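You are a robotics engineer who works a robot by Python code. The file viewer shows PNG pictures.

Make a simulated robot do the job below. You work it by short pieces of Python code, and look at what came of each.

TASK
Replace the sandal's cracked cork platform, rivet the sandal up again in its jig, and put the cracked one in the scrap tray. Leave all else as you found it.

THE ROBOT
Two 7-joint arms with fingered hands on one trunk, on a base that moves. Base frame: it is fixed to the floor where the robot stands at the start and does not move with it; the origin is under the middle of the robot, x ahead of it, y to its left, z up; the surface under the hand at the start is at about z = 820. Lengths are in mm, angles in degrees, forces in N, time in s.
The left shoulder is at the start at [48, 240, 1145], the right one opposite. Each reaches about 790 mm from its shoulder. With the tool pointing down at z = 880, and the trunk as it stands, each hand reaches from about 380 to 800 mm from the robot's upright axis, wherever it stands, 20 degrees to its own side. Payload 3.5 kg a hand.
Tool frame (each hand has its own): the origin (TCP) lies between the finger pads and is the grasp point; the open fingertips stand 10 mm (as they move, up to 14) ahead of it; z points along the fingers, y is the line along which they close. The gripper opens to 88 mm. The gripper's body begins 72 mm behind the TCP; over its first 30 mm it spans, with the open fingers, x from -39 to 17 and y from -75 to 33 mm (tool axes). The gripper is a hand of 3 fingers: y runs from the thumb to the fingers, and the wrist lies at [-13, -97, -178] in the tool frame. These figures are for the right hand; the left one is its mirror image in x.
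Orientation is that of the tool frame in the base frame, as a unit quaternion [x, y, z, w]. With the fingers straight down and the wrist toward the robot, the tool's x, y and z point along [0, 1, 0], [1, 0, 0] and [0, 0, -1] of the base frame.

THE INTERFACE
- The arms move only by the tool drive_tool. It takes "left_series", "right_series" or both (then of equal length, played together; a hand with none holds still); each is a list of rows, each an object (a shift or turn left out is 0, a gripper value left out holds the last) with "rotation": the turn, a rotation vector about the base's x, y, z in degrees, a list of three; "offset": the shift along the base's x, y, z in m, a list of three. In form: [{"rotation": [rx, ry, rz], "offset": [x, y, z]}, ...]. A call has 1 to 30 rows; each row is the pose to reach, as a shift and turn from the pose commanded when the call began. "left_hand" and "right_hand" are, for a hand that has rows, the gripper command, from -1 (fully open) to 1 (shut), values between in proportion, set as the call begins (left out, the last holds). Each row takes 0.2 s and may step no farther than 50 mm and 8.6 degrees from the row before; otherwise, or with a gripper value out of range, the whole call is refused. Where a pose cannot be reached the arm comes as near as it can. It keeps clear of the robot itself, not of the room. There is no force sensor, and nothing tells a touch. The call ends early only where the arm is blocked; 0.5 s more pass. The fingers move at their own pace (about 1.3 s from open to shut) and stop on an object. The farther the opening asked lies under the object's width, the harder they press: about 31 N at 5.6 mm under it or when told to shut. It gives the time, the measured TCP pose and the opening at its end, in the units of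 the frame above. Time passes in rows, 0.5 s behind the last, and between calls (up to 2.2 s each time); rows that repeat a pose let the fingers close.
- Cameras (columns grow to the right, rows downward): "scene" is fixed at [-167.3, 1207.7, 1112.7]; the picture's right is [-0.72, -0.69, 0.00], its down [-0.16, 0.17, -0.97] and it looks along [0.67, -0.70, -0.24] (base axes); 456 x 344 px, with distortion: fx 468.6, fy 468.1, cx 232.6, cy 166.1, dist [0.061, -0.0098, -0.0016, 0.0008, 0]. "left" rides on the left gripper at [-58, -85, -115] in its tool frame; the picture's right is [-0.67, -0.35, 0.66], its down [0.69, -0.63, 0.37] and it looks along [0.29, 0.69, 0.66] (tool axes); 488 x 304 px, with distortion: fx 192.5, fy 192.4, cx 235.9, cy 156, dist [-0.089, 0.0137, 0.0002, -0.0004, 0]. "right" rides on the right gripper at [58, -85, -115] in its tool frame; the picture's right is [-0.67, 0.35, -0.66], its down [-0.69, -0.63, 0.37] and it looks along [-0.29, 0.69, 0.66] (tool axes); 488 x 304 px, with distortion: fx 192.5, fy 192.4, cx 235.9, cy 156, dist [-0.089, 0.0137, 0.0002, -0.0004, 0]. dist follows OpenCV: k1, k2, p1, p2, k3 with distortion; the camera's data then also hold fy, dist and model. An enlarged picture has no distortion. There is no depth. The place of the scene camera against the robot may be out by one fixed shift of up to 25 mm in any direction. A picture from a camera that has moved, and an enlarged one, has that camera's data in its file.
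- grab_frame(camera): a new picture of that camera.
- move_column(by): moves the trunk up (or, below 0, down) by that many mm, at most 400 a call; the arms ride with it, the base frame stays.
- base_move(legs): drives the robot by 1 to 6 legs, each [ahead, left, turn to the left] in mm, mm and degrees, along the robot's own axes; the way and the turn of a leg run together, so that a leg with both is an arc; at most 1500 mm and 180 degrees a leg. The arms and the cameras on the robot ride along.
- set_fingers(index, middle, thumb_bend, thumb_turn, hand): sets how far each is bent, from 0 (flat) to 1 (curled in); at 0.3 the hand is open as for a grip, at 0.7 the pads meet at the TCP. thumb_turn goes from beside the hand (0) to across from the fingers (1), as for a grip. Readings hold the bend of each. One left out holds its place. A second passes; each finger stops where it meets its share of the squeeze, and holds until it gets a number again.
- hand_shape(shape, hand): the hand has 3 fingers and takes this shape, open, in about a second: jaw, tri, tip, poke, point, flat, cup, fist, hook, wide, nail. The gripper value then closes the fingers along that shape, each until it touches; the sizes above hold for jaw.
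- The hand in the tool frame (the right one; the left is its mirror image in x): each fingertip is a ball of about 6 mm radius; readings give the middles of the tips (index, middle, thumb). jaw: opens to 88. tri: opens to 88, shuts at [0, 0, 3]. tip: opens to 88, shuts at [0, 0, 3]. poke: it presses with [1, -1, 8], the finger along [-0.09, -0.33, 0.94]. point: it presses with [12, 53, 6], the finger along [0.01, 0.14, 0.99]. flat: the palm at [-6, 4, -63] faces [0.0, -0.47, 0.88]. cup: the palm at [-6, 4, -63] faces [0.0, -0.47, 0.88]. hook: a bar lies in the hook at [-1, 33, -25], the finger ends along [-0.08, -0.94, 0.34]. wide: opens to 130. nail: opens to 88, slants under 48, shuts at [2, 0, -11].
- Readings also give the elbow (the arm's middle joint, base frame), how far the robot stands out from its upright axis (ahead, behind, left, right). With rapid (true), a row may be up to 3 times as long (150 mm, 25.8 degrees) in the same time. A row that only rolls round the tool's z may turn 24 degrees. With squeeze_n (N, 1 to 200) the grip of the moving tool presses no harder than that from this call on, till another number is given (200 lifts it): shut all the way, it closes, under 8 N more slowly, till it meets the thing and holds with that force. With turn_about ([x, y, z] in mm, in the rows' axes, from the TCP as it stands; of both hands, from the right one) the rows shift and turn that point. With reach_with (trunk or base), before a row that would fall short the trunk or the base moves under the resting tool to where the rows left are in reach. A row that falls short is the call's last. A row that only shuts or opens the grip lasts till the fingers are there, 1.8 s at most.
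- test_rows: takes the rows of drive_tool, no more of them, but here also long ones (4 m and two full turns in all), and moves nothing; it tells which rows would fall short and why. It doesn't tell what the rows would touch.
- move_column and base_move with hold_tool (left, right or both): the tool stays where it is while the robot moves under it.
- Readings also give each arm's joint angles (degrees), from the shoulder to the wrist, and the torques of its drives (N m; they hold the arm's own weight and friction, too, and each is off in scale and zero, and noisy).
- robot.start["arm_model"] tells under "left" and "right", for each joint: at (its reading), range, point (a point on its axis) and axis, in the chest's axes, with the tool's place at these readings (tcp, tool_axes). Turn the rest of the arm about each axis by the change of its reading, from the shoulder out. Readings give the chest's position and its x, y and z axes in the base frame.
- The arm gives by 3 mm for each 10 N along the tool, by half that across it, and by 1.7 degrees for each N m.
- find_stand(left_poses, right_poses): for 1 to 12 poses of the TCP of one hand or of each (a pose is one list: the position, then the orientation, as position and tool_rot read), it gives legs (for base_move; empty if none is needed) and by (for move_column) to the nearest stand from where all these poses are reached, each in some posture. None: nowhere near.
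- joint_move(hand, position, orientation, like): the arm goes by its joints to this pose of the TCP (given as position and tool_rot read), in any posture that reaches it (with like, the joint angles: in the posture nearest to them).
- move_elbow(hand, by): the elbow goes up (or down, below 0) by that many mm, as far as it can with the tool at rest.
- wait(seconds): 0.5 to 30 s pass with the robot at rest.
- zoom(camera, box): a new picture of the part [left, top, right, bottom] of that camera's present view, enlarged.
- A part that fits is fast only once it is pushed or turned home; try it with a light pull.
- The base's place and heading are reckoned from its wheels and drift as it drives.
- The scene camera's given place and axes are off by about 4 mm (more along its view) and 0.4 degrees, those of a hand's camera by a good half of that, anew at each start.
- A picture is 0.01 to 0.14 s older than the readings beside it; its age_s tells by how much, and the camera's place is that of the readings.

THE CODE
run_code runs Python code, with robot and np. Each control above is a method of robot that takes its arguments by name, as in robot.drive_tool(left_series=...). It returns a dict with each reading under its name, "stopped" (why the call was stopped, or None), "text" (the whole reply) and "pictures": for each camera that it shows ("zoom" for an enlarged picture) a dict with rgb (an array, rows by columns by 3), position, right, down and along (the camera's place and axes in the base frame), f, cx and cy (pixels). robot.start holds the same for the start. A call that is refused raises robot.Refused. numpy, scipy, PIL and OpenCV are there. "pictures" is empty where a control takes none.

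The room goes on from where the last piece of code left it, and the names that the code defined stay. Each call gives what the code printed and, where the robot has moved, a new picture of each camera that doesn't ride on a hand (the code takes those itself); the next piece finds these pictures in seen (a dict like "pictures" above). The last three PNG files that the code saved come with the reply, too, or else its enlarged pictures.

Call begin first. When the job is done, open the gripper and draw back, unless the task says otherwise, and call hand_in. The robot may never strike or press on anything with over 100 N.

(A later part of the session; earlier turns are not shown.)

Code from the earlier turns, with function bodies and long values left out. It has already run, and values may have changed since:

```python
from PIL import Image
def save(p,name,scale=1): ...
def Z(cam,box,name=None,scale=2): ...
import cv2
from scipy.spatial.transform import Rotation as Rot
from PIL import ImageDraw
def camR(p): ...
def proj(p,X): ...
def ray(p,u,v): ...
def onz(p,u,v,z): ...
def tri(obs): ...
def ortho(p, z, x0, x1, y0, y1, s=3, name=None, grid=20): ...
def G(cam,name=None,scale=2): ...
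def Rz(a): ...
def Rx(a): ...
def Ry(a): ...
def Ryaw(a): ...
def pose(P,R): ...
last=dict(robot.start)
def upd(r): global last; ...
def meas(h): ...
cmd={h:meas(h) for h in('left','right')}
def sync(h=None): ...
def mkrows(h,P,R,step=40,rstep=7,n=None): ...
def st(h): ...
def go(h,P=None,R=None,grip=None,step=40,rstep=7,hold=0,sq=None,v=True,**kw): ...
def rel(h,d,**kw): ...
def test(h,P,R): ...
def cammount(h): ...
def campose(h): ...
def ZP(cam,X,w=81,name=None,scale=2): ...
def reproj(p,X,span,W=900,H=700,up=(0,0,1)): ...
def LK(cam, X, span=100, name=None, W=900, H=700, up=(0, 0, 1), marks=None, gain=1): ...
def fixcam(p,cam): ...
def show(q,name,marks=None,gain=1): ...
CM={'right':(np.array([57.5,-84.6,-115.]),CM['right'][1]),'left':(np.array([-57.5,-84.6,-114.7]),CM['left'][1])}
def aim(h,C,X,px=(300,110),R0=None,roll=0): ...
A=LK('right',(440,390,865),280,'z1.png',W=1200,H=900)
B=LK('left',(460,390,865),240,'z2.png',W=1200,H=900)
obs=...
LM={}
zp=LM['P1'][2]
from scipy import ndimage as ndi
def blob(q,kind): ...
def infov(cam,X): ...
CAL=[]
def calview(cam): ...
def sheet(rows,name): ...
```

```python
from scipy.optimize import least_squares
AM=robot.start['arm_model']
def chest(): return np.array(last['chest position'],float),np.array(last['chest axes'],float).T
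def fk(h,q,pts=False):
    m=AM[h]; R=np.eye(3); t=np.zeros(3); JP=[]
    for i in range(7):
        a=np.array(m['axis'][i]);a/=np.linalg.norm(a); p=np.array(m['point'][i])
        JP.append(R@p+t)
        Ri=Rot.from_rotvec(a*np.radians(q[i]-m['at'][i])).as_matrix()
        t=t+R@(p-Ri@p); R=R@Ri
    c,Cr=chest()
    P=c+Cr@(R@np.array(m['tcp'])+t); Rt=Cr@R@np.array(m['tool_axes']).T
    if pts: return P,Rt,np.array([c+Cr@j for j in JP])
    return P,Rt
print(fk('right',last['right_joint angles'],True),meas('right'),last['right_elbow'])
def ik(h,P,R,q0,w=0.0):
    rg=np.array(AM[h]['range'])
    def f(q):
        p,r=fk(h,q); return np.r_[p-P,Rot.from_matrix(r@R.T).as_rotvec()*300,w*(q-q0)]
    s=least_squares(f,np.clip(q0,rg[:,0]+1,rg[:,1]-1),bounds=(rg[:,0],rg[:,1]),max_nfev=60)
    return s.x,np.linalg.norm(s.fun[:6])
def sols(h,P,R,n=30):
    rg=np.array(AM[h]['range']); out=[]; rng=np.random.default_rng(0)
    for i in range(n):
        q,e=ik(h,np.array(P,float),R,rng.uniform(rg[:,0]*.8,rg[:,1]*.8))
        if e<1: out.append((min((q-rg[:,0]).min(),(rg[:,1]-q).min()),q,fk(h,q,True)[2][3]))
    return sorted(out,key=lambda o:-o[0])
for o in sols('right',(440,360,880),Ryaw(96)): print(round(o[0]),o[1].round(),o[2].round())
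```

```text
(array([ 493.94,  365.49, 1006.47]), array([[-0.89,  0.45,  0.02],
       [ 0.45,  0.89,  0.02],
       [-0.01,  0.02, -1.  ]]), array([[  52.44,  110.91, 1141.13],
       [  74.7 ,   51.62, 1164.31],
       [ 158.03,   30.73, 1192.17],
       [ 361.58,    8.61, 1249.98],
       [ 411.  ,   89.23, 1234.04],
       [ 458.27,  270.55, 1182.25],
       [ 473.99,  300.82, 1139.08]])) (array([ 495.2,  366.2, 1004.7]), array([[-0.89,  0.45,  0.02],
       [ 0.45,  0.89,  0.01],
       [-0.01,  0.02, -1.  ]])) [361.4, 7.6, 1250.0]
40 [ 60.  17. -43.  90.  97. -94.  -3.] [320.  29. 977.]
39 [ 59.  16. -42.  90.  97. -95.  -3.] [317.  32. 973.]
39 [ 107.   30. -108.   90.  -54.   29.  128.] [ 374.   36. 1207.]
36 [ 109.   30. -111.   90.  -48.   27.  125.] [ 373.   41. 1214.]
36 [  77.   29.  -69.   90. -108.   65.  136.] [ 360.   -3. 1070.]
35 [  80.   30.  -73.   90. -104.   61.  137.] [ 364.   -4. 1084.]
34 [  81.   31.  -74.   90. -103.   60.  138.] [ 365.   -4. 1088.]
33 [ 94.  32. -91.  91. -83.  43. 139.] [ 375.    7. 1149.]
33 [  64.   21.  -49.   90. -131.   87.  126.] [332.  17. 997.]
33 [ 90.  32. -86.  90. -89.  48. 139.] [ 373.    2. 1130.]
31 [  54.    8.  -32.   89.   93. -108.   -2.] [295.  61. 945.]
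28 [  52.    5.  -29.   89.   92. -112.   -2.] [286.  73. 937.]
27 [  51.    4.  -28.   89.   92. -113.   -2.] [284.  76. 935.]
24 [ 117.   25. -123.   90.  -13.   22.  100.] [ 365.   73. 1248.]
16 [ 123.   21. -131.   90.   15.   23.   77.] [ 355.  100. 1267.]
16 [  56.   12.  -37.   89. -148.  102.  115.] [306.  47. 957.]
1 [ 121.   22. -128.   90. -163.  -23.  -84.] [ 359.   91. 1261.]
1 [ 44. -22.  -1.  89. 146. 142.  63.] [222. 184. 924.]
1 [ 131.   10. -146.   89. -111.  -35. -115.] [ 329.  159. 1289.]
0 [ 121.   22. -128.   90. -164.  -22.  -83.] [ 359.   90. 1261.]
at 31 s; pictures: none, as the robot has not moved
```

```python
EX=Rz(6.5)@np.array([1,0,0.]); EY=Rz(6.5)@np.array([0,1,0.])
def Rt(yaw,tilt=0): # tilt>0: hand leans toward the robot (-x), about the sandal's long axis
    return Rot.from_rotvec(-EY*tilt,degrees=True).as_matrix()@Ryaw(yaw)
PS=[((388,382,875),96,18),((485,335,875),96,-8),((476,392,875),96,-8),((440,330,980),96,0),((460,130,830),96,18),((515,85,830),96,-8),((600,120,860),96,0),((440,430,850),6,0),((640,-30,850),6,0),((500,-30,835),6,0)]
def best(h,P,R,q0):
    rg=np.array(AM[h]['range']); mid=rg.mean(1); half=(rg[:,1]-rg[:,0])/2
    def f(q):
        p,r=fk(h,q); return np.r_[p-P,Rot.from_matrix(r@R.T).as_rotvec()*300,2*((q-mid)/half)**3]
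    s=least_squares(f,q0,bounds=(rg[:,0],rg[:,1]),max_nfev=300)
    return s.x,np.linalg.norm(s.fun[:6])
for nm,q0 in(('A+',[94,32,-91,91,-83,43,139]),('B',[60,17,-43,90,97,-94,-3])):
    print(nm)
    for P,y,t in PS:
        q,e=best('right',np.array(P,float),Rt(y,t),np.array(q0,float)); print(P,y,t,q.round(),round(e,1),fk('right',q,True)[2][3].round())
```

```text
A+
(388, 382, 875) 96 18 [  62.   24.  -61.  111. -152.   77.  147.] 0.0 [326.   0. 991.]
(485, 335, 875) 96 -8 [ 87.  29. -82.  72. -78.  63. 117.] 0.0 [ 372.   13. 1114.]
(476, 392, 875) 96 -8 [ 90.  20. -84.  66. -76.  61. 120.] 0.0 [ 374.   63. 1115.]
(440, 330, 980) 96 0 [108.  43. -94.  98. -68.  46. 134.] 0.0 [ 360.  -22. 1235.]
(460, 130, 830) 96 18 [ 59.  67. -69. 110. -99.  42. 113.] 0.0 [ 255. -185. 1087.]
(515, 85, 830) 96 -8 [ 72.  54. -75.  70. -77.  80.  81.] 0.0 [ 315. -124. 1092.]
(600, 120, 860) 96 0 [ 80.  41. -75.  47. -77.  83.  71.] 0.0 [ 354.  -54. 1101.]
(440, 430, 850) 6 0 [  81.    6.  -77.   87.   67. -107.  126.] 0.0 [ 349.  121. 1050.]
(640, -30, 850) 6 0 [ 108.   50. -147.   73.  -28.    5.  172.] 10.5 [ 343.  -73. 1225.]
(500, -30, 835) 6 0 [ 32.  70. -36. 112.  62. -66.  62.] 0.0 [ 175. -221. 1048.]
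B
(388, 382, 875) 96 18 [ 69.  27. -68. 111.  71. -69.  13.] 0.0 [ 342.   -5. 1024.]
(485, 335, 875) 96 -8 [ 67.  19. -46.  72. 112. -93. -13.] 0.0 [ 342.   30. 1014.]
(476, 392, 875) 96 -8 [ 72.  12. -50.  65. 110. -87. -13.] 0.0 [ 348.   74. 1026.]
(440, 330, 980) 96 0 [ 77.  32. -51.  97. 115. -87.   3.] 0.0 [ 359.  -21. 1080.]
(460, 130, 830) 96 18 [ 38.  54. -38. 109.  99. -68. -40.] 0.0 [ 219. -169.  993.]
(515, 85, 830) 96 -8 [  52.   40.  -31.   69.  126. -109.  -34.] 0.0 [290. -99. 998.]
(600, 120, 860) 96 0 [  65.   27.  -20.   46.  112. -112.  -44.] 0.0 [ 339.  -20. 1024.]
(440, 430, 850) 6 0 [  81.    6.  -77.   87.   67. -107.  126.] 0.0 [ 349.  121. 1050.]
(640, -30, 850) 6 0 [ 53.  53. -39.  75.  71. -66.  40.] 0.0 [ 274. -147. 1033.]
(500, -30, 835) 6 0 [ 32.  70. -36. 112.  62. -66.  62.] 0.0 [ 175. -221. 1048.]
at 31 s; pictures: none, as the robot has not moved
```

```python
sync('right')
go('right',(430,250,1100),Ryaw(30))
q0=np.array(last['right_joint angles'])
Pt,Rtt=np.array([430,250,1100.]),Ryaw(60)
q1,e=best('right',Pt,Rtt,np.array([77,32,-51,97,115,-87,3.])); print(q0,q1,e)
for s in np.linspace(0,1,9):
    p,r,J=fk('right',q0+(q1-q0)*s,True); print(p.round(),J[3].round(),J[5].round())
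```

```text
right P=[ 433.8  251.4 1096.8] dP=[ 3.8  1.4 -3.2] dR=[0.36 0.85 1.59] w=10.5
[ 137.9   59.7 -107.3  122.4 -103.9   52.6 -129.9] [ 93.54  57.77 -55.99 117.02 113.84 -80.57  46.43] 0.003983169714005597
[ 432.  248. 1099.] [ 267.  -71. 1369.] [ 359.  185. 1278.]
[ 372.  326. 1124.] [ 281.  -74. 1352.] [ 360.  191. 1275.]
[ 354.  381. 1193.] [ 293.  -78. 1334.] [ 363.  195. 1274.]
[ 387.  397. 1262.] [ 304.  -82. 1314.] [ 366.  196. 1274.]
[ 451.  379. 1292.] [ 313.  -87. 1294.] [ 369.  194. 1274.]
[ 508.  342. 1267.] [ 319.  -92. 1274.] [ 374.  190. 1275.]
[ 526.  304. 1205.] [ 324.  -98. 1253.] [ 379.  183. 1277.]
[ 495.  274. 1140.] [ 327. -105. 1231.] [ 386.  173. 1277.]
[ 430.  250. 1100.] [ 327. -111. 1209.] [ 392.  160. 1278.]
at 32 s; pictures: scene
```

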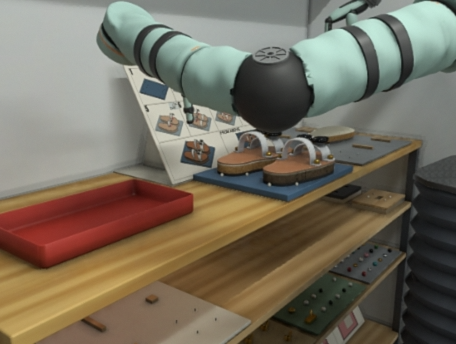

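```python
def jm(h,P,R,like):
    r=upd(robot.joint_move(hand=h,position=[float(x) for x in P],orientation=[float(x) for x in Rot.from_matrix(R).as_quat()],like=[float(x) for x in like]))
    cmd[h]=(np.array(P,float),R); print(r['stopped'],st(h),last[h+'_joint angles']); return r
try:
    jm('right',Pt,Rtt,q1)
except robot.Refused as e: print('refused',e)
```

```text
None right P=[ 430.   250.7 1099.5] dP=[ 0.   0.7 -0.5] dR=[-0.11  0.03  0.2 ] w=10.5 [95.1, 59.2, -57.1, 117.8, 114.6, -79.3, 46.0]
at 36 s; pictures: scene
```

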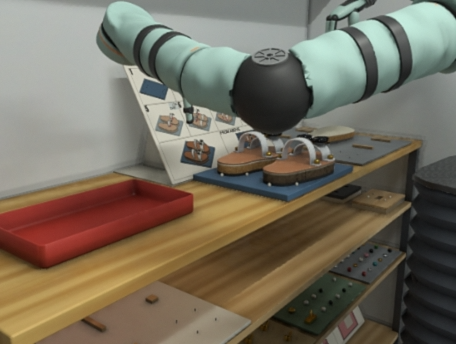

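```python
n0=len(CAL)
for P,R in [((500,380,1000),Ryaw(96)),((470,400,980),Rt(96,20)),((500,400,1000),Rt(96,-15)),((480,390,1000),Ryaw(130)),((450,340,980),Rx(20)@Ryaw(60)),((430,300,990),Rx(-20)@Ryaw(60))]:
    t=test('right',P,R)
    if 'every row' in t: go('right',P,R); calview('right'); print(last['right_joint angles'],last['right_elbow'])
    else: print(t)
sheet([c['row'] for c in CAL[n0:]],'s.png')
print(last['left_joint angles'],last['left_elbow'])
C=np.array([410,660,940.]);X=np.array([437,360,872.])
for px in [(260,70),(330,110),(380,160)]:
  for roll in(-30,0,30,60):
    P,R=aim('left',C,X,px,roll=roll)
    q,e=best('left',P,R,np.array(last['left_joint angles'])); J=fk('left',q,True)[2]
    print(px,roll,'tcp',P.round(),'thumb',(P+R@[0,-50,0]).round(),'fing',(P+R@[0,50,0]).round(),'wr',J[5].round(),'el',J[3].round(),q.round(),round(e))
```

```text
right P=[ 500.9  379.7 1001.2] dP=[ 0.9 -0.3  1.2] dR=[-0.01  0.23 -0.16] w=10.5
[88.5, 24.0, -56.8, 73.9, 121.8, -83.3, -8.3] [375.3, 40.8, 1127.2]
right P=[473.1 401.  979.5] dP=[ 3.1  1.  -0.5] dR=[-0.2   0.15  0.02] w=10.5
[84.2, 27.1, -61.2, 96.8, 90.6, -70.2, 2.2] [373.0, 20.0, 1107.2]
right P=[ 499.9  402.4 1000.9] dP=[-0.1  2.4  0.9] dR=[ 0.1  0.2 -0. ] w=10.5
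[92.9, 14.3, -56.8, 51.7, 138.1, -95.1, -9.4] [374.8, 97.2, 1136.8]
right P=[ 479.8  389.5 1000.4] dP=[-0.2 -0.5  0.4] dR=[ 0.07  0.15 -0.01] w=10.5
[91.3, 12.8, -51.9, 55.6, 141.4, -109.8, -33.8] [371.6, 103.0, 1129.0]
right P=[449.1 340.3 981.2] dP=[-0.9  0.3  1.2] dR=[ 0.06  0.13 -0.11] w=10.5
[65.3, 39.4, -50.1, 113.9, 79.0, -61.8, 41.3] [330.1, -72.5, 1045.8]
right P=[427.9 300.6 990.1] dP=[-2.1  0.6  0.1] dR=[ 0.03  0.2  -0.17] w=10.5
[94.8, 37.0, -68.9, 109.5, 104.7, -97.0, 59.8] [370.0, -11.5, 1175.9]
[33.1, 67.9, -5.9, 83.4, 155.9, -98.1, -27.7] [180.6, 785.1, 1057.3]
(260, 70) -30 tcp [438. 558. 829.] thumb [414. 601. 821.] fing [462. 514. 837.] wr [486. 717. 945.] el [199. 713. 952.] [  31.   44.   -9.   73.  141. -115.   -5.] 0
(260, 70) 0 tcp [479. 557. 849.] thumb [466. 602. 834.] fing [491. 511. 865.] wr [479. 708. 985.] el [194. 713. 949.] [  30.   43.   -3.   81.  130. -105.  -30.] 0
(260, 70) 30 tcp [504. 550. 887.] thumb [505. 598. 870.] fing [503. 503. 903.] wr [ 453.  698. 1016.] el [176. 713. 939.] [ 26.  42.   3.  92. 123. -95. -54.] 0
(260, 70) 60 tcp [506. 541. 931.] thumb [520. 588. 920.] fing [493. 494. 941.] wr [ 414.  692. 1030.] el [150. 702. 917.] [ 20.  37.  10. 103. 119. -89. -80.] 0
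(330, 110) -30 tcp [478. 552. 855.] thumb [444. 583. 837.] fing [513. 520. 873.] wr [465. 737. 936.] el [185. 676. 915.] [  27.   32.   11.   74.  133. -110.   -3.] 0
(330, 110) 0 tcp [500. 546. 891.] thumb [482. 581. 861.] fing [518. 510. 921.] wr [468. 730. 968.] el [191. 672. 915.] [  28.   31.   13.   79.  134. -107.  -28.] 0
(330, 110) 30 tcp [501. 536. 932.] thumb [503. 574. 900.] fing [498. 498. 965.] wr [453. 722. 998.] el [183. 673. 912.] [  26.   31.   15.   88.  137. -105.  -52.] 0
(330, 110) 60 tcp [480. 526. 968.] thumb [502. 564. 944.] fing [458. 488. 992.] wr [ 425.  716. 1016.] el [163. 678. 905.] [  23.   31.   17.   97.  143. -104.  -76.] 0
(380, 160) -30 tcp [503. 552. 884.] thumb [466. 572. 858.] fing [541. 532. 910.] wr [451. 744. 921.] el [184. 641. 894.] [  27.   23.   23.   75.  130. -106.   -3.] 0
(380, 160) 0 tcp [508. 542. 928.] thumb [490. 567. 889.] fing [526. 517. 968.] wr [463. 739. 949.] el [198. 638. 900.] [  29.   23.   24.   77.  140. -110.  -25.] 0
(380, 160) 30 tcp [489. 531. 968.] thumb [495. 559. 927.] fing [ 483.  504. 1010.] wr [459. 732. 979.] el [194. 649. 903.] [  29.   26.   22.   83.  152. -114.  -46.] 0
(380, 160) 60 tcp [452. 522. 994.] thumb [480. 549. 962.] fing [ 424.  495. 1025.] wr [ 440.  725. 1003.] el [174. 674. 908.] [  25.   31.   17.   91.  164. -116.  -70.] 0
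at 47 s; pictures: scene, s.png
```

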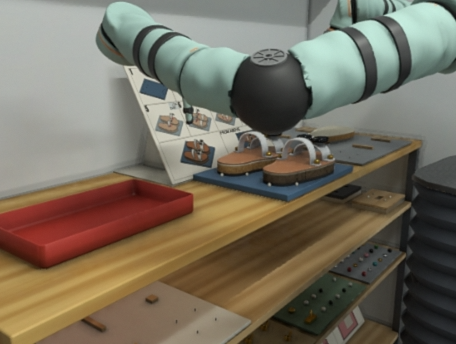

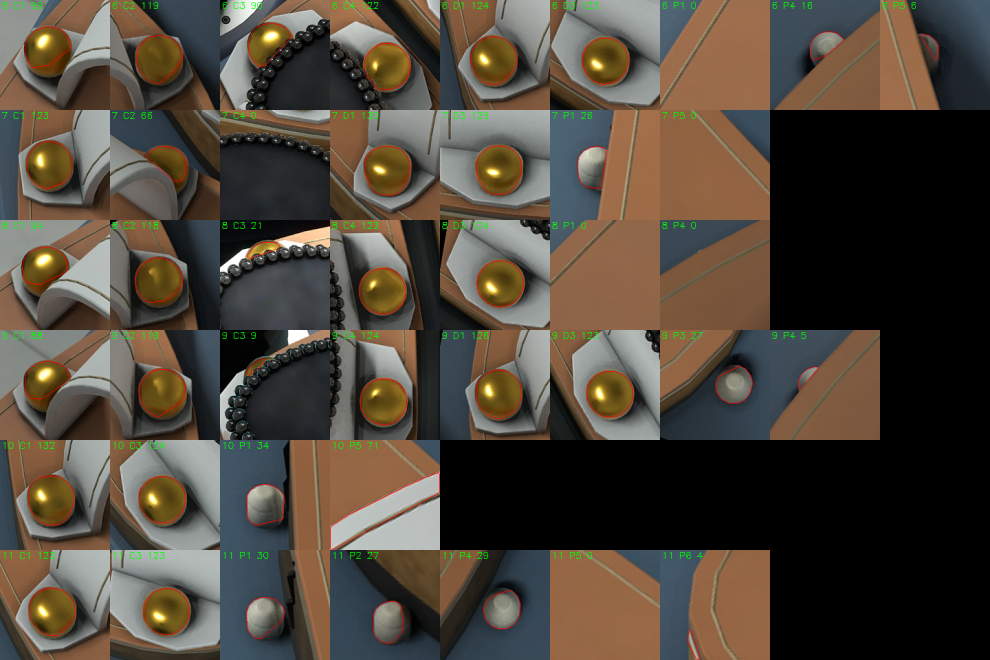

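```python
n0=len(CAL)
go('right',(450,250,1020),Ryaw(96))
R0l=cmd['left'][1]
for Cc,px,roll in[((400,640,1080),(300,110),0),((360,640,1000),(330,110),20),((410,660,945),(330,110),30)]:
    P,R=aim('left',np.array(Cc,float),X,px,R0=R0l,roll=roll); t=test('left',P,R)
    if 'every row' in t: go('left',P,R); calview('left'); print(last['left_joint angles'],last['left_elbow'])
    else: print(t)
OBS=cmd['left']
sheet([c['row'] for c in CAL[n0:]],'s.png')
G('left','l.png')
```

```text
right P=[ 449.6  249.5 1021.4] dP=[-0.4 -0.5  1.4] dR=[ 0.46 -0.09  0.3 ] w=10.5
left P=[479.1 557.2 975.4] dP=[ 1.91 -0.44 -0.3 ] dR=[ 0.21 -0.   -0.03] w=88.0
[39.6, 67.4, -16.5, 98.0, 136.4, -89.9, -15.4] [201.7, 779.8, 1061.8]
left P=[472.5 539.8 959.3] dP=[ 1.41 -1.66 -1.1 ] dR=[-0.06 -0.08  0.33] w=88.0
[17.0, 53.3, 4.2, 109.3, 125.6, -72.5, -42.5] [133.1, 763.9, 970.2]
left P=[502.4 535.9 935.9] dP=[ 1.63 -0.47  0.61] dR=[-0.09  0.01  0.17] w=88.0
[24.6, 44.4, 2.0, 89.3, 143.3, -87.7, -62.3] [166.0, 725.3, 946.4]
at 53 s; pictures: scene, s.png, l.png
```

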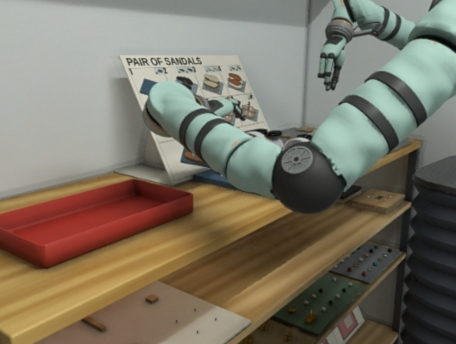

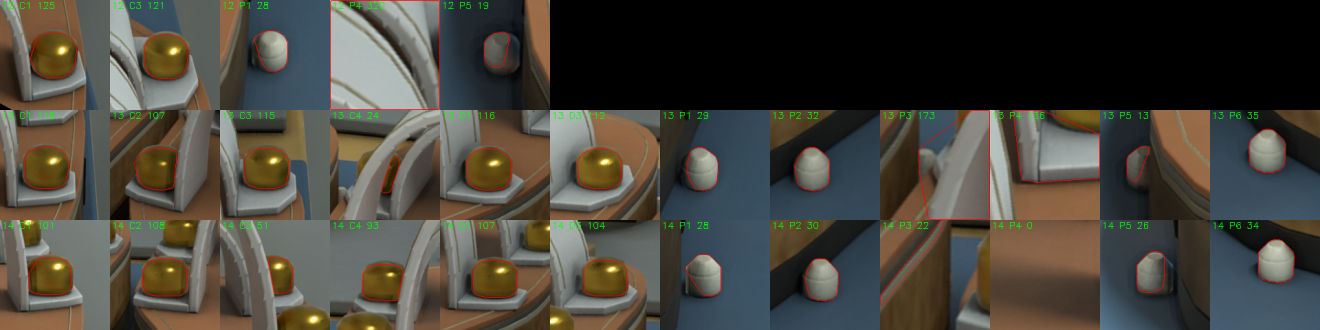

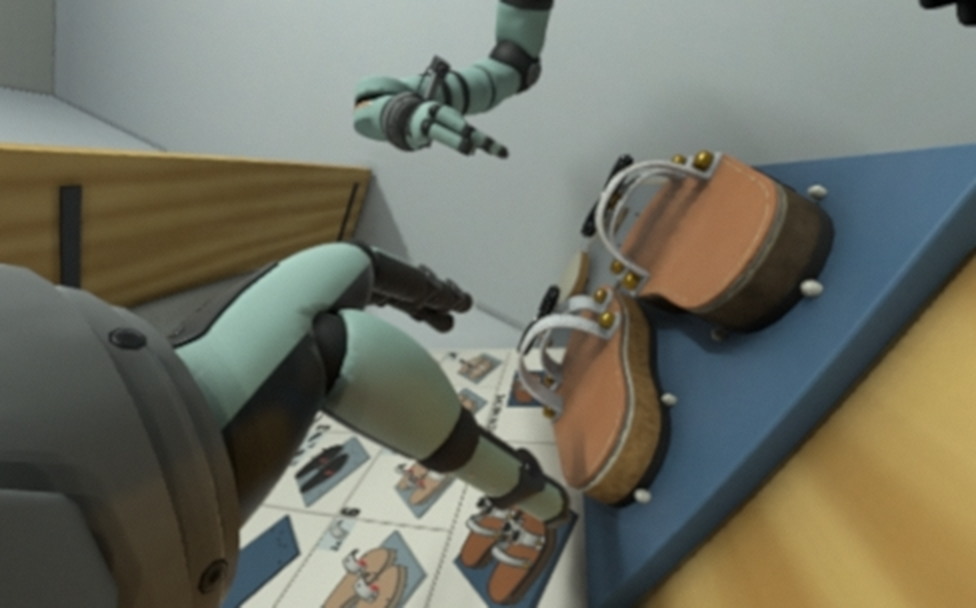

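```python
good={0:'C1 C3 D1 D3 P1 P2',1:'C1 C2 C3 C4 P2',2:'C1 C2 C3 C4 P2',3:'C1 C3 D1 D3 P2',4:'C1 C3 P1 P2 P4',5:'C1 C3 D1 D3 P2 P3',6:'C2 C4 D1 D3',7:'C1 D1 D3',8:'C2 C4 D3',9:'C2 C4 D1 D3 P3',10:'C1 C3 P1',11:'C1 C3 P1 P4',12:'C1 C3',13:'C1 C3 D1 D3 P2 P6 P1',14:'C1 C2 D1 D3 P2 P6'}
names=['C1','C2','C3','C4','D1','D3','P1','P2','P3','P4','P6']
O=[];VP=[]
for i,c in enumerate(CAL):
    s=list(c['ob'].values())[0][0]['src']; Rw=Rot.from_matrix(camR(s).T).as_matrix(); VP.append((np.array(s['position']),Rw))
    for k in good[i].split():
        q,u,v,_=c['ob'][k]; o,d=ray(q,u,v); O.append((i,names.index(k),camR(q['src'])@d))
# mean mounts from the readings
for h in('left','right'):
    ts=[c['tcp'][1].T@(VP[i][0]-c['tcp'][0]) for i,c in enumerate(CAL) if c['cam']==h]
    Rs=Rot.from_matrix([c['tcp'][1].T@VP[i][1] for i,c in enumerate(CAL) if c['cam']==h])
    print(h,np.mean(ts,0),np.std(ts,0),(Rs*Rs.mean().inv()).as_rotvec(degrees=True).std(0))
    CM[h]=(np.mean(ts,0),Rs.mean().as_matrix())
def ba(mode):
    nv=len(CAL)
    def base(i):
        c=CAL[i];t,Rc=CM[c['cam']]
        if mode=='pic': return VP[i]
        P,R=c['tcp']; a=(P+R@t,R@Rc)
        if mode=='tcp': return a
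        return ((a[0]+VP[i][0])/2,Rot.from_matrix([a[1],VP[i][1]]).mean().as_matrix())
    Bs=[base(i) for i in range(nv)]
    def f(x):
        me={'left':x[:6],'right':x[6:12]}; L=x[12:12+3*len(names)].reshape(-1,3); N=x[12+3*len(names):].reshape(-1,6); res=[]
        ps_=[]
        for i in range(nv):
            e=me[CAL[i]['cam']]+N[i]; ps_.append((Bs[i][0]+Bs[i][1]@e[:3],Bs[i][1]@Rot.from_rotvec(e[3:],degrees=True).as_matrix()))
        for i,j,d in O:
            w=ps_[i][1]@d; res.append(np.cross(w,L[j]-ps_[i][0])/0.12)
        return np.r_[np.ravel(res),x[:12]/np.tile([1.5,1.5,1.5,.2,.2,.2],2),(N/[.5,.5,.5,.09,.09,.09]).ravel()]
    x0=np.r_[np.zeros(12),np.ravel([LM[k] for k in names]),np.zeros(6*nv)]
    s=least_squares(f,x0,loss='soft_l1',f_scale=2); x=s.x
    N=x[12+3*len(names):].reshape(-1,6)
    print(mode,s.cost,x[:6],x[6:12],'noise',N.std(0),'res',np.sqrt(np.mean((s.fun[:3*len(O)]*0.12)**2)))
    cov=np.linalg.inv(s.jac.T@s.jac); print('  sd',np.sqrt(np.diag(cov))[:15])
    return x
for m in('pic','tcp','avg'): x=ba(m)
L=x[12:12+3*len(names)].reshape(-1,3)
for k,p in zip(names,L): print(k,p)
```

```text
left [ -59.4   -86.   -114.75] [1.09 1.29 0.95] [0.08 0.05 0.07]
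right [  57.7   -86.04 -115.4 ] [0.96 0.72 0.51] [0.07 0.05 0.07]
pic 36.34809904686131 [-0.52 -1.23 -1.97  0.02 -0.08 -0.43] [-0.08  0.77  1.73  0.07  0.1   0.06] noise [0.24 0.41 0.43 0.04 0.04 0.04] res 0.04772941074064625
  sd [0.83 0.85 1.06 0.12 0.12 0.15 0.58 0.56 0.71 0.11 0.09 0.11 0.37 0.35 0.84]
tcp 46.32269744081557 [-1.96  0.28 -2.7   0.15  0.05 -0.33] [ 0.2   0.27  1.82 -0.06  0.16  0.22] noise [0.34 0.46 0.64 0.05 0.05 0.04] res 0.049460213231951995
  sd [0.88 0.84 1.15 0.13 0.13 0.15 0.6  0.57 0.75 0.11 0.1  0.12 0.39 0.36 0.87]
avg 33.18631023601792 [-1.25 -0.47 -2.31  0.08 -0.02 -0.38] [0.03 0.54 1.82 0.01 0.13 0.14] noise [0.2  0.33 0.48 0.03 0.04 0.03] res 0.04675925697037574
  sd [0.84 0.82 1.09 0.12 0.12 0.15 0.58 0.56 0.72 0.11 0.09 0.11 0.37 0.35 0.83]
C1 [388.34 381.52 871.95]
C2 [475.55 391.89 872.1 ]
C3 [393.23 321.56 872.  ]
C4 [484.52 332.15 871.8 ]
D1 [508.42 395.25 872.02]
D3 [513.26 335.4  872.06]
P1 [383.38 455.94 839.16]
P2 [504.86 471.21 839.33]
P3 [519.4  280.13 839.02]
P4 [409.36 280.57 838.47]
P6 [538.61 513.32 839.2 ]
at 53 s; pictures: none, as the robot has not moved
```

```python
for k,p in zip(names,L): LM[k]=p.copy()
ME={'left':x[:6].copy(),'right':x[6:12].copy()}
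def fixcam(p,cam):
    P,R=meas(cam); t,Rc=CM[cam]
    Rp=Rot.from_matrix(camR(p).T).as_matrix()
    pos=(P+R@t+np.array(p['position']))/2; Rw=Rot.from_matrix([R@Rc,Rp]).mean().as_matrix()
    e=ME[cam]; pos=pos+Rw@e[:3]; Rw=Rw@Rot.from_rotvec(e[3:],degrees=True).as_matrix()
    p=dict(p); p.update(position=pos,right=Rw[:,0],down=Rw[:,1],along=Rw[:,2]); return p
YAW=6.7
EX=Rz(YAW)@np.array([1,0,0.]); EY=Rz(YAW)@np.array([0,1,0.]); EZ=np.array([0,0,1.])
SO=(LM['C1']+LM['C2'])/2*[1,1,0]
def S(a,b,z): return SO+a*EX+b*EY+z*EZ
def Si(X): d=np.asarray(X)-SO; return np.array([d@EX,d@EY,d[2]])
for k in LM: print(k,Si(LM[k]))
def onplane(p,u,v,X0,n):
    o,d=ray(p,u,v); return o+d*((np.asarray(X0)-o)@n)/(d@n)
def planeview(p,X0,e1,e2,w,h,s,name=None,grid=5,lab=(0,0),gain=1):
    # rectify on plane through X0 spanned by e1 (right), e2 (up)
    a=(np.arange(int(w*s))+.5)/s-w/2; b=h/2-(np.arange(int(h*s))+.5)/s
    A_,B_=np.meshgrid(a,b); uv=proj(p,np.asarray(X0)+A_[...,None]*e1+B_[...,None]*e2).astype(np.float32)
    im=cv2.remap(np.asarray(p['rgb']).astype(np.uint8),uv[...,0],uv[...,1],cv2.INTER_CUBIC)
    if gain!=1: im=(255*(im/255.)**(1/gain)).astype(np.uint8)
    I=Image.fromarray(im); d=ImageDraw.Draw(I,'RGBA')
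    if grid:
        for g in np.arange(np.ceil((lab[0]-w/2)/grid)*grid,lab[0]+w/2,grid):
            u=(g-lab[0]+w/2)*s; d.line([(u,0),(u,I.height)],fill=(255,255,0,50)); d.text((u+1,1),'%d'%g,fill=(255,0,0))
        for g in np.arange(np.ceil((lab[1]-h/2)/grid)*grid,lab[1]+h/2,grid):
            v=(h/2-(g-lab[1]))*s; d.line([(0,v),(I.width,v)],fill=(255,255,0,50)); d.text((1,v),'%d'%g,fill=(255,0,0))
    if name: I.save(name)
    return I
q=LK('left',S(0,0,885),130,'z1.png')
planeview(q['src'],S(0,10,885),-EX,EZ,120,80,9,'z2.png',5,(0,885))
q=LK('left',S(0,115,850),90,'z3.png',gain=1.5)
```

```text
C1 [-43.91  -0.06 871.95]
C2 [ 43.91   0.06 872.1 ]
C3 [-46.05 -60.18 872.  ]
C4 [ 45.85 -60.31 871.8 ]
D1 [ 76.95  -0.44 872.02]
D3 [ 74.78 -60.44 872.06]
J [  0.36 -59.38 909.91]
P1 [-40.16  74.43 839.16]
P2 [ 82.28  75.42 839.33]
P3 [  74.42 -116.05  839.02]
P4 [ -34.81 -102.77  838.47]
P5 [ 39.34  75.61 838.16]
P6 [120.71 113.3  839.2 ]
at 53 s; pictures: z1.png, z2.png, z3.png
```

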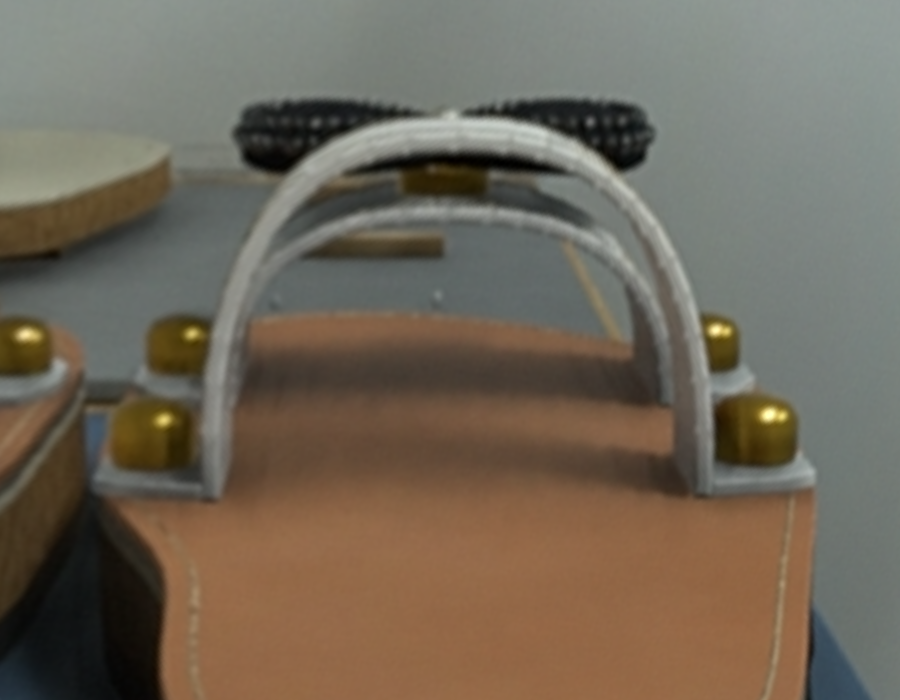

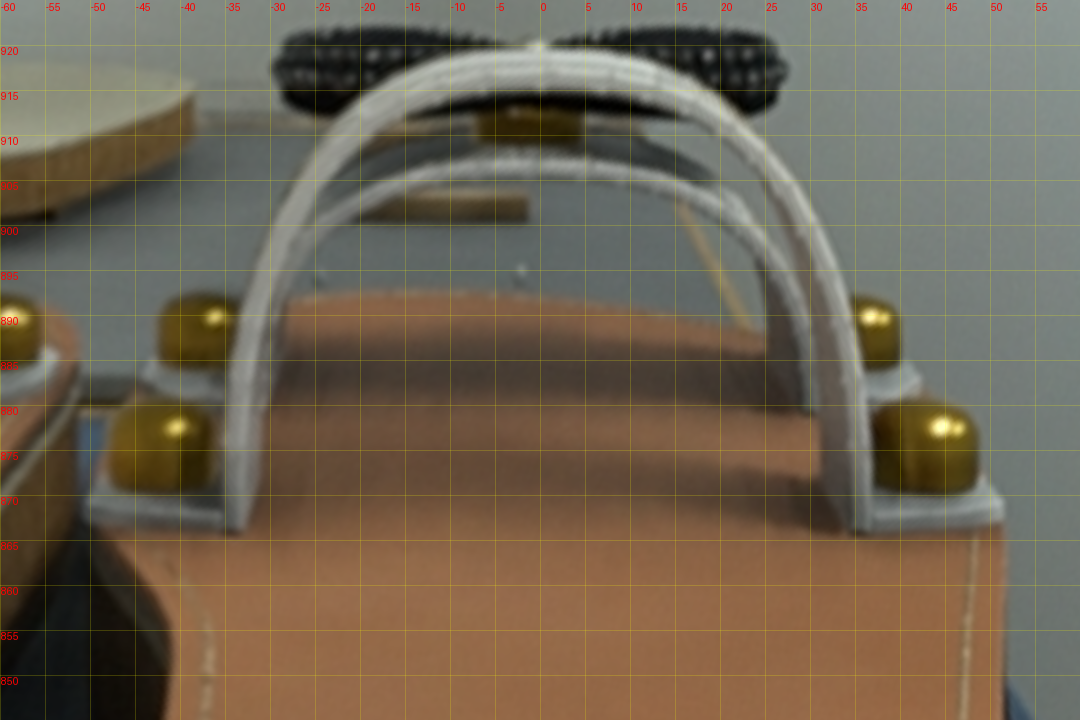

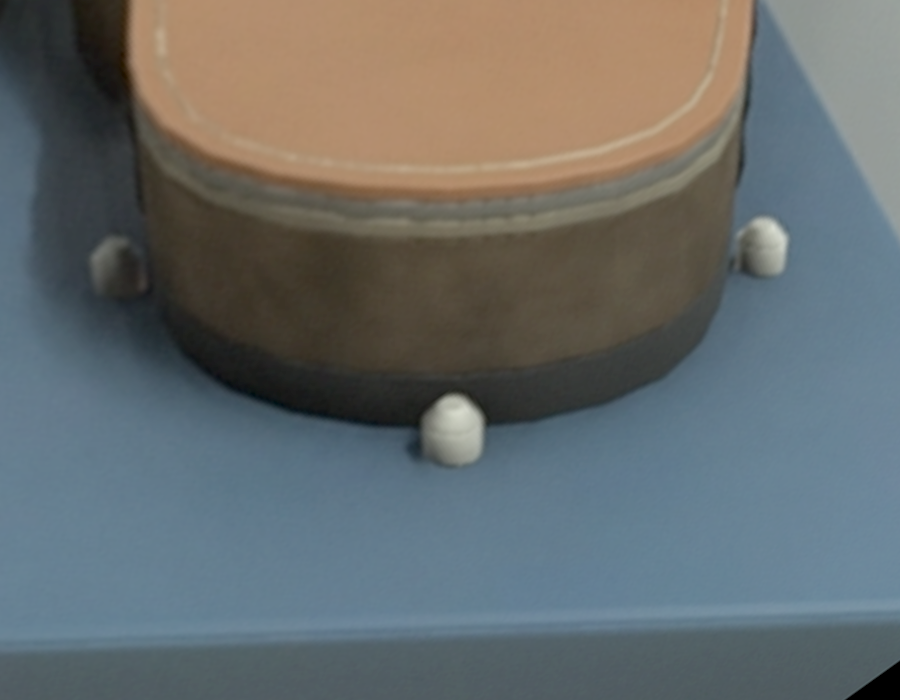

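```python
def topview(p,z,a0,a1,b0,b1,s,name=None,grid=10,gain=1):
    # right = -EY (toward toe), up = EX ; labels: horizontal = -b, vertical = a
    return planeview(p,S((a0+a1)/2,(b0+b1)/2,z),-EY,EX,b1-b0,a1-a0,s,name,grid,(-(b0+b1)/2,(a0+a1)/2),gain)
planeview(q['src'],S(0,113,850),-EX,EZ,80,50,12,'z3.png',5,(0,850),1.5)
go('right',(490,385,1020),Ryaw(0))
A=LK('right',S(0,0,865),280)
topview(A['src'],865.5,-70,90,-140,140,4.5,'z1.png')
go('right',(440,340,1020),Ryaw(0))
A2=LK('right',S(0,-60,880),130)
topview(A2['src'],905,-60,60,-110,-10,7,'z2.png')
```

```text
right P=[ 489.5  385.3 1021.5] dP=[-0.5  0.3  1.5] dR=[ 0.08 -0.24 -0.16] w=10.5
right P=[ 441.2  341.  1018.8] dP=[ 1.2  1.  -1.2] dR=[ 0.   -0.32 -0.  ] w=10.5
at 57 s; pictures: scene, z3.png, z1.png, z2.png
```

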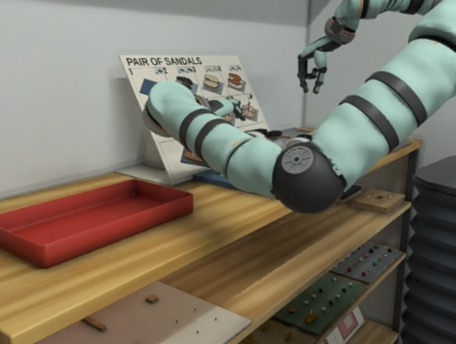

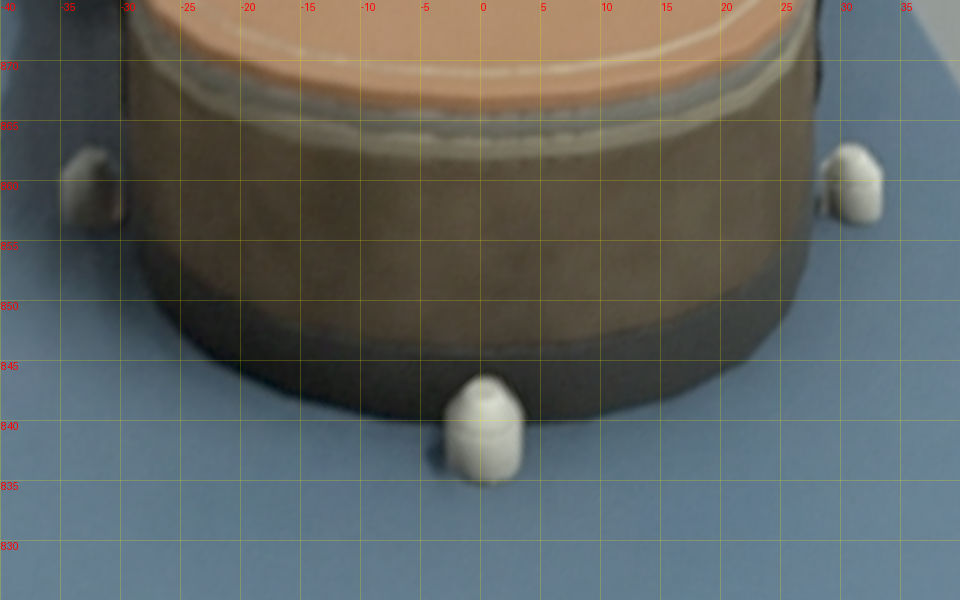

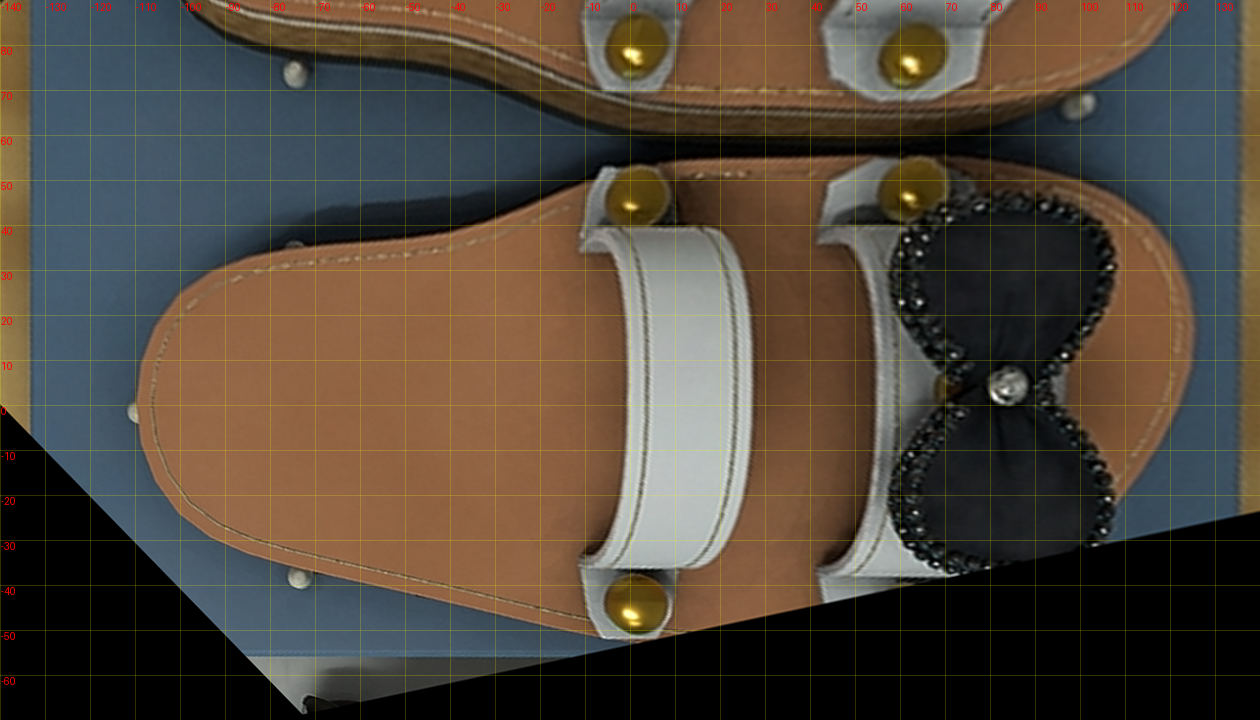

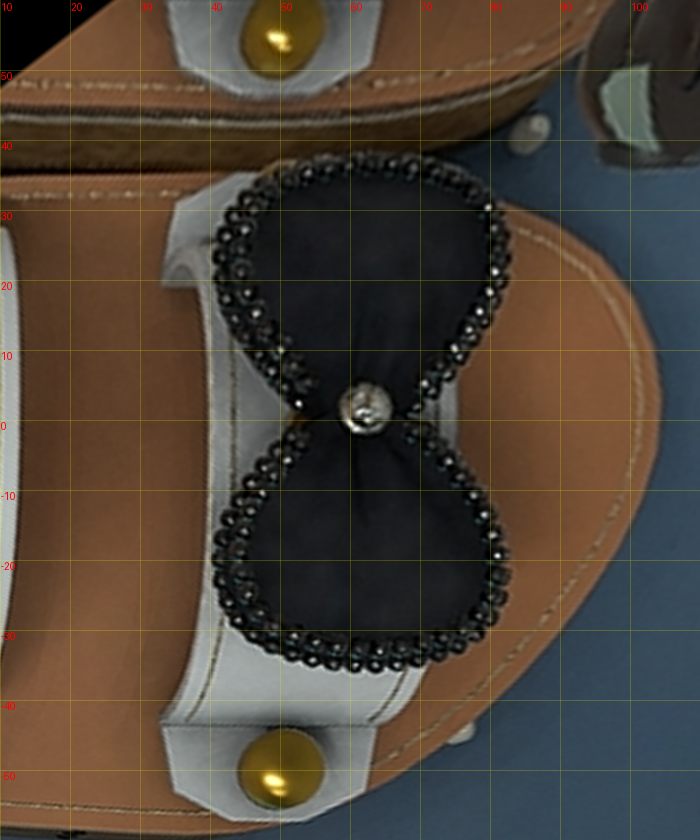

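```python
YC=YAW+90
def gw(w): return 1-2*w/88.
def tips(h='right'):
    P,R=meas(h); return [P+R@np.array(t) for t in last[h+'_fingertips']]
def circ(q,X,r,n=40):
    a=np.asarray(X)-q['position'];a/=np.linalg.norm(a); e1=np.cross(a,[0,0.01,1]);e1/=np.linalg.norm(e1);e2=np.cross(a,e1)
    t=np.linspace(0,2*np.pi,n); return X+r*(np.cos(t)[:,None]*e1+np.sin(t)[:,None]*e2)
def ring(X,r,n=40,R=np.eye(3)):
    t=np.linspace(0,2*np.pi,n); return X+r*np.stack([np.cos(t),np.sin(t),0*t],1)@R.T
go('right',LM['C1']+[0,0,110],Rt(YC,20),grip=gw(22))
go('right',LM['C1']+[0,0,35],hold=2)
print(last['right_fingertips'],last['right_joint angles'],last['right_elbow'])
T=tips(); M=(T[0]+T[2])/2
a=LK('right',M,60); b=LK('left',M-[0,0,8],70)
show(a,'z1.png',[circ(a,T[0],5.7),circ(a,T[2],5.7),T[0],T[2]],1.5); show(b,'z2.png',[circ(b,T[0],5.7),circ(b,T[2],5.7),T[0],T[2],LM['C1']],1.5)
```

```text
right P=[387.3 381.1 982.5] dP=[-1.04 -0.42  0.55] dR=[ 0.12 -0.18 -0.05] w=18.8
right P=[388.6 380.8 905.7] dP=[ 0.26 -0.72 -1.25] dR=[-0.01  0.04 -0.06] w=18.8
[[-0.2, 16.9, 4.1], [-8.1, -2.5, -40.1], [-0.8, -18.9, 2.6]] [77.8, 30.8, -72.3, 114.8, 71.7, -65.2, 18.4] [358.0, -9.5, 1076.5]
at 61 s; pictures: scene, z1.png, z2.png
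```

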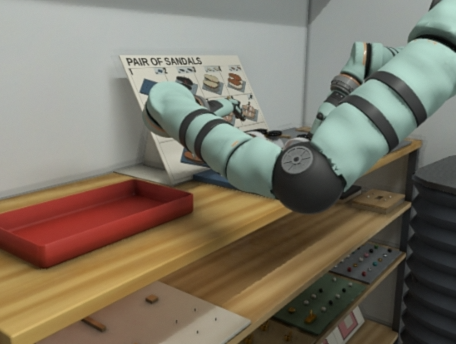

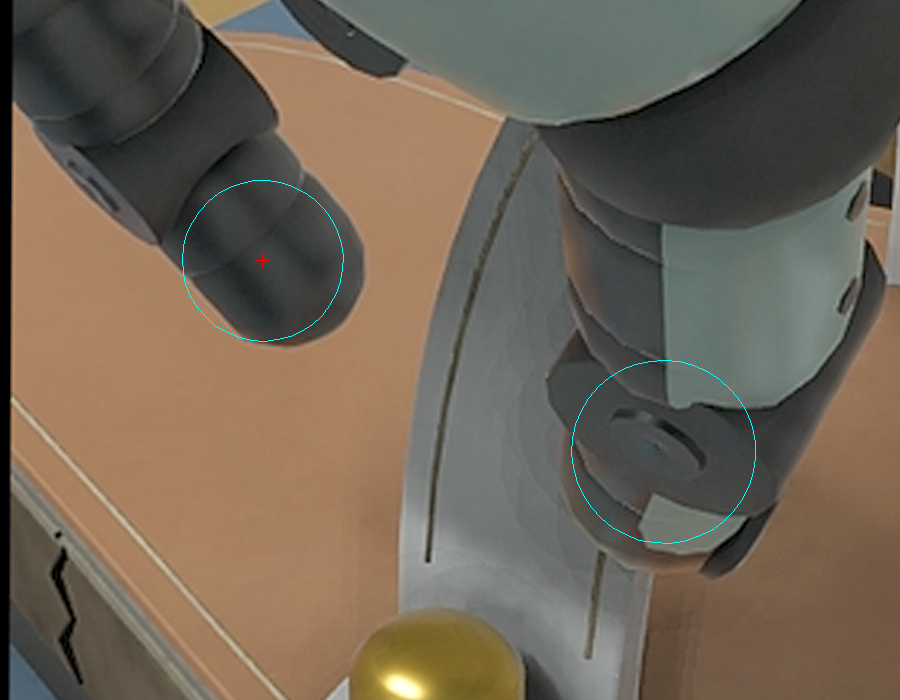

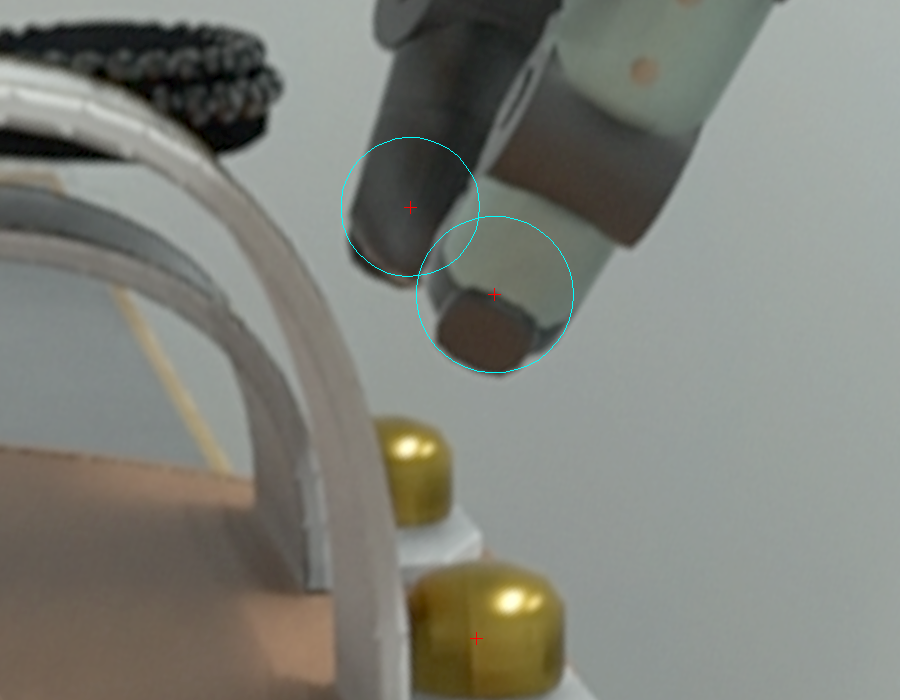

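```python
PC=np.array([-0.6,-1.0,3.3])
def topinch(X,R=None,**kw):
    R=cmd['right'][1] if R is None else R
    return go('right',np.asarray(X,float)-R@PC,R,**kw)
def look2(X,span=50,marks=None,n=('z1.png','z2.png'),gain=1.4,W=800,H=600):
    a=LK('right',X,span,W=W,H=H); b=LK('left',X,span,W=W,H=H)
    for q,nm in zip((a,b),n):
        show(q,nm,marks(q) if marks else None,gain)
    return a,b
def tipmarks(q):
    T=tips(); return [circ(q,T[0],5.7),circ(q,T[2],5.7)]
topinch(LM['C1']+[0,0,12],step=10)
topinch(LM['C1']+[0,0,4],step=4)
a,b=look2(LM['C1']+[0,0,3],50,lambda q:tipmarks(q)+[LM['C1']])
```

```text
right P=[387.3 381.9 887.2] dP=[ 0.76 -0.42  0.35] dR=[-0.01  0.04 -0.06] w=18.8
right P=[386.1 381.9 878.9] dP=[-0.44 -0.42  0.05] dR=[-0.01  0.04 -0.06] w=18.8
at 62 s; pictures: scene, z1.png, z2.png
```

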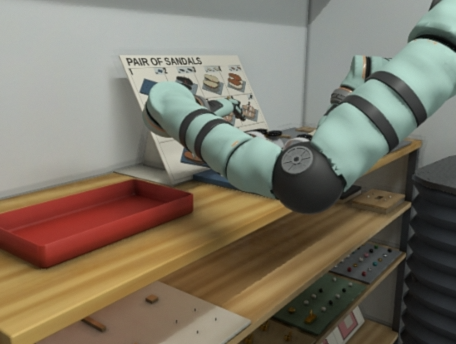

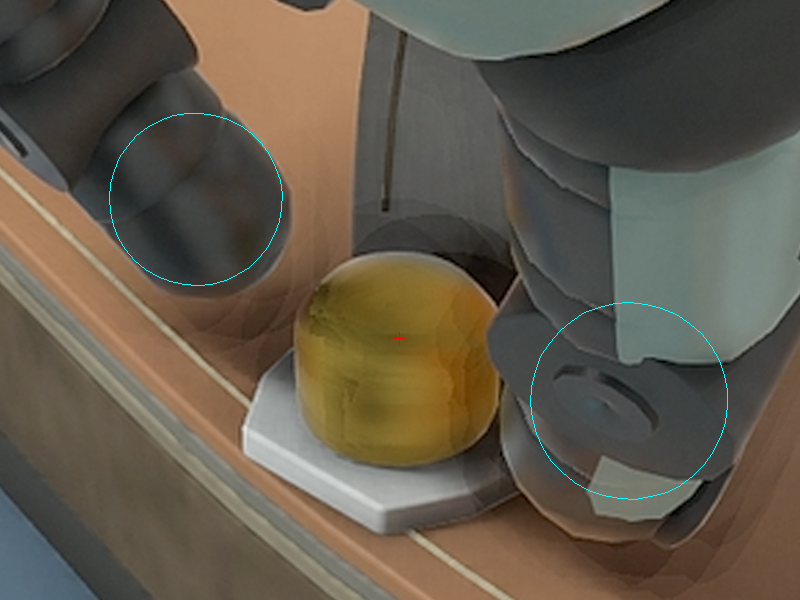

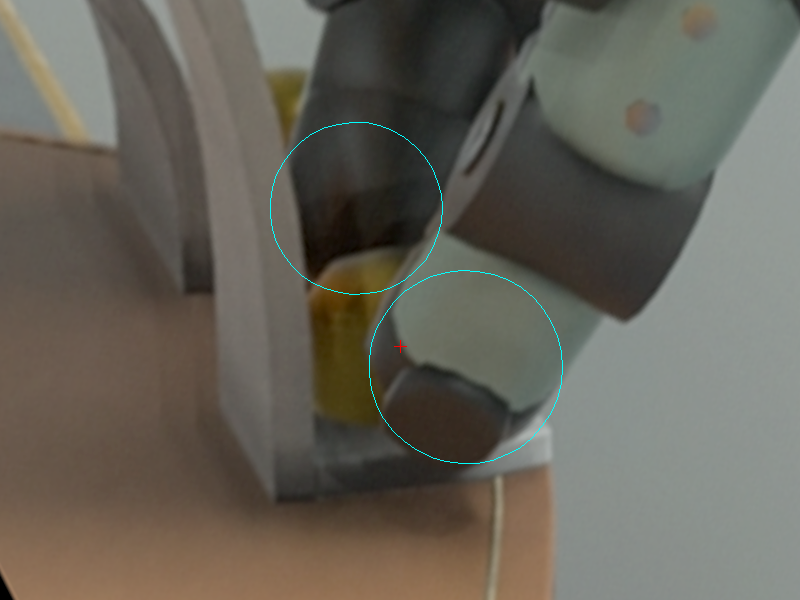

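```python
def t2(pa,pb,qa=None,qb=None):
    X,e=tri([(qa or a,*pa),(qb or b,*pb)]); return X,e[0]
cap,e=t2((399,360),(408,337)); print('cap',Si(cap),e)
ix,e=t2((204,209),(462,345)); print('index',Si(ix),e)
th,e=t2((600,443),(372,205)); print('thumb',Si(th),e)
print([Si(t) for t in tips()])
# thumb, assuming same height as the index
print(Si(onz(a,600,443,ix[2])),Si(onz(a,600,443,ix[2]+1)))
print(last['right_joint torques'])
```

```text
cap [-45.05  -1.41 871.93] 0.42573474963959135
index [-45.01  15.68 875.74] 0.4397696658883487
thumb [-46.54 -18.85 876.09] 1.1007522875598361
[array([-44.48,  17.47, 875.11]), array([-52.17,  -1.92, 919.36]), array([-44.47, -18.33, 876.73])]
[-47.68 -18.76 875.74] [-48.69 -19.49 876.74]
[11.91, 1.62, 6.92, 1.44, -0.13, 0.38, 0.02]
at 62 s; pictures: none, as the robot has not moved
```

```python
rel('right',0.7*EX-2.0*EZ)
a0=LK('left',S(-30,0,870),70,'z3.png',W=800,H=600)
go('right',grip=1,sq=25,hold=4)
print(last['right_fingertips'],last['right_joint torques'])
a,b=look2(LM['C1']+[0,0,3],50,lambda q:tipmarks(q)+[LM['C1']])
```

```text
right P=[386.9 382.4 876.5] dP=[-0.33  0.   -0.35] dR=[-0.01  0.04 -0.06] w=18.8
right P=[384.7 381.2 880. ] dP=[-2.53 -1.2   3.15] dR=[-0.01  0.04 -0.06] w=8.7
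[[1.3, 6.0, 2.0], [-7.2, -3.1, -46.3], [1.3, -8.0, 1.5]] [12.14, 3.8, 6.58, -1.75, -1.21, -1.09, -0.13]
at 65 s; pictures: scene, z3.png, z1.png, z2.png
```

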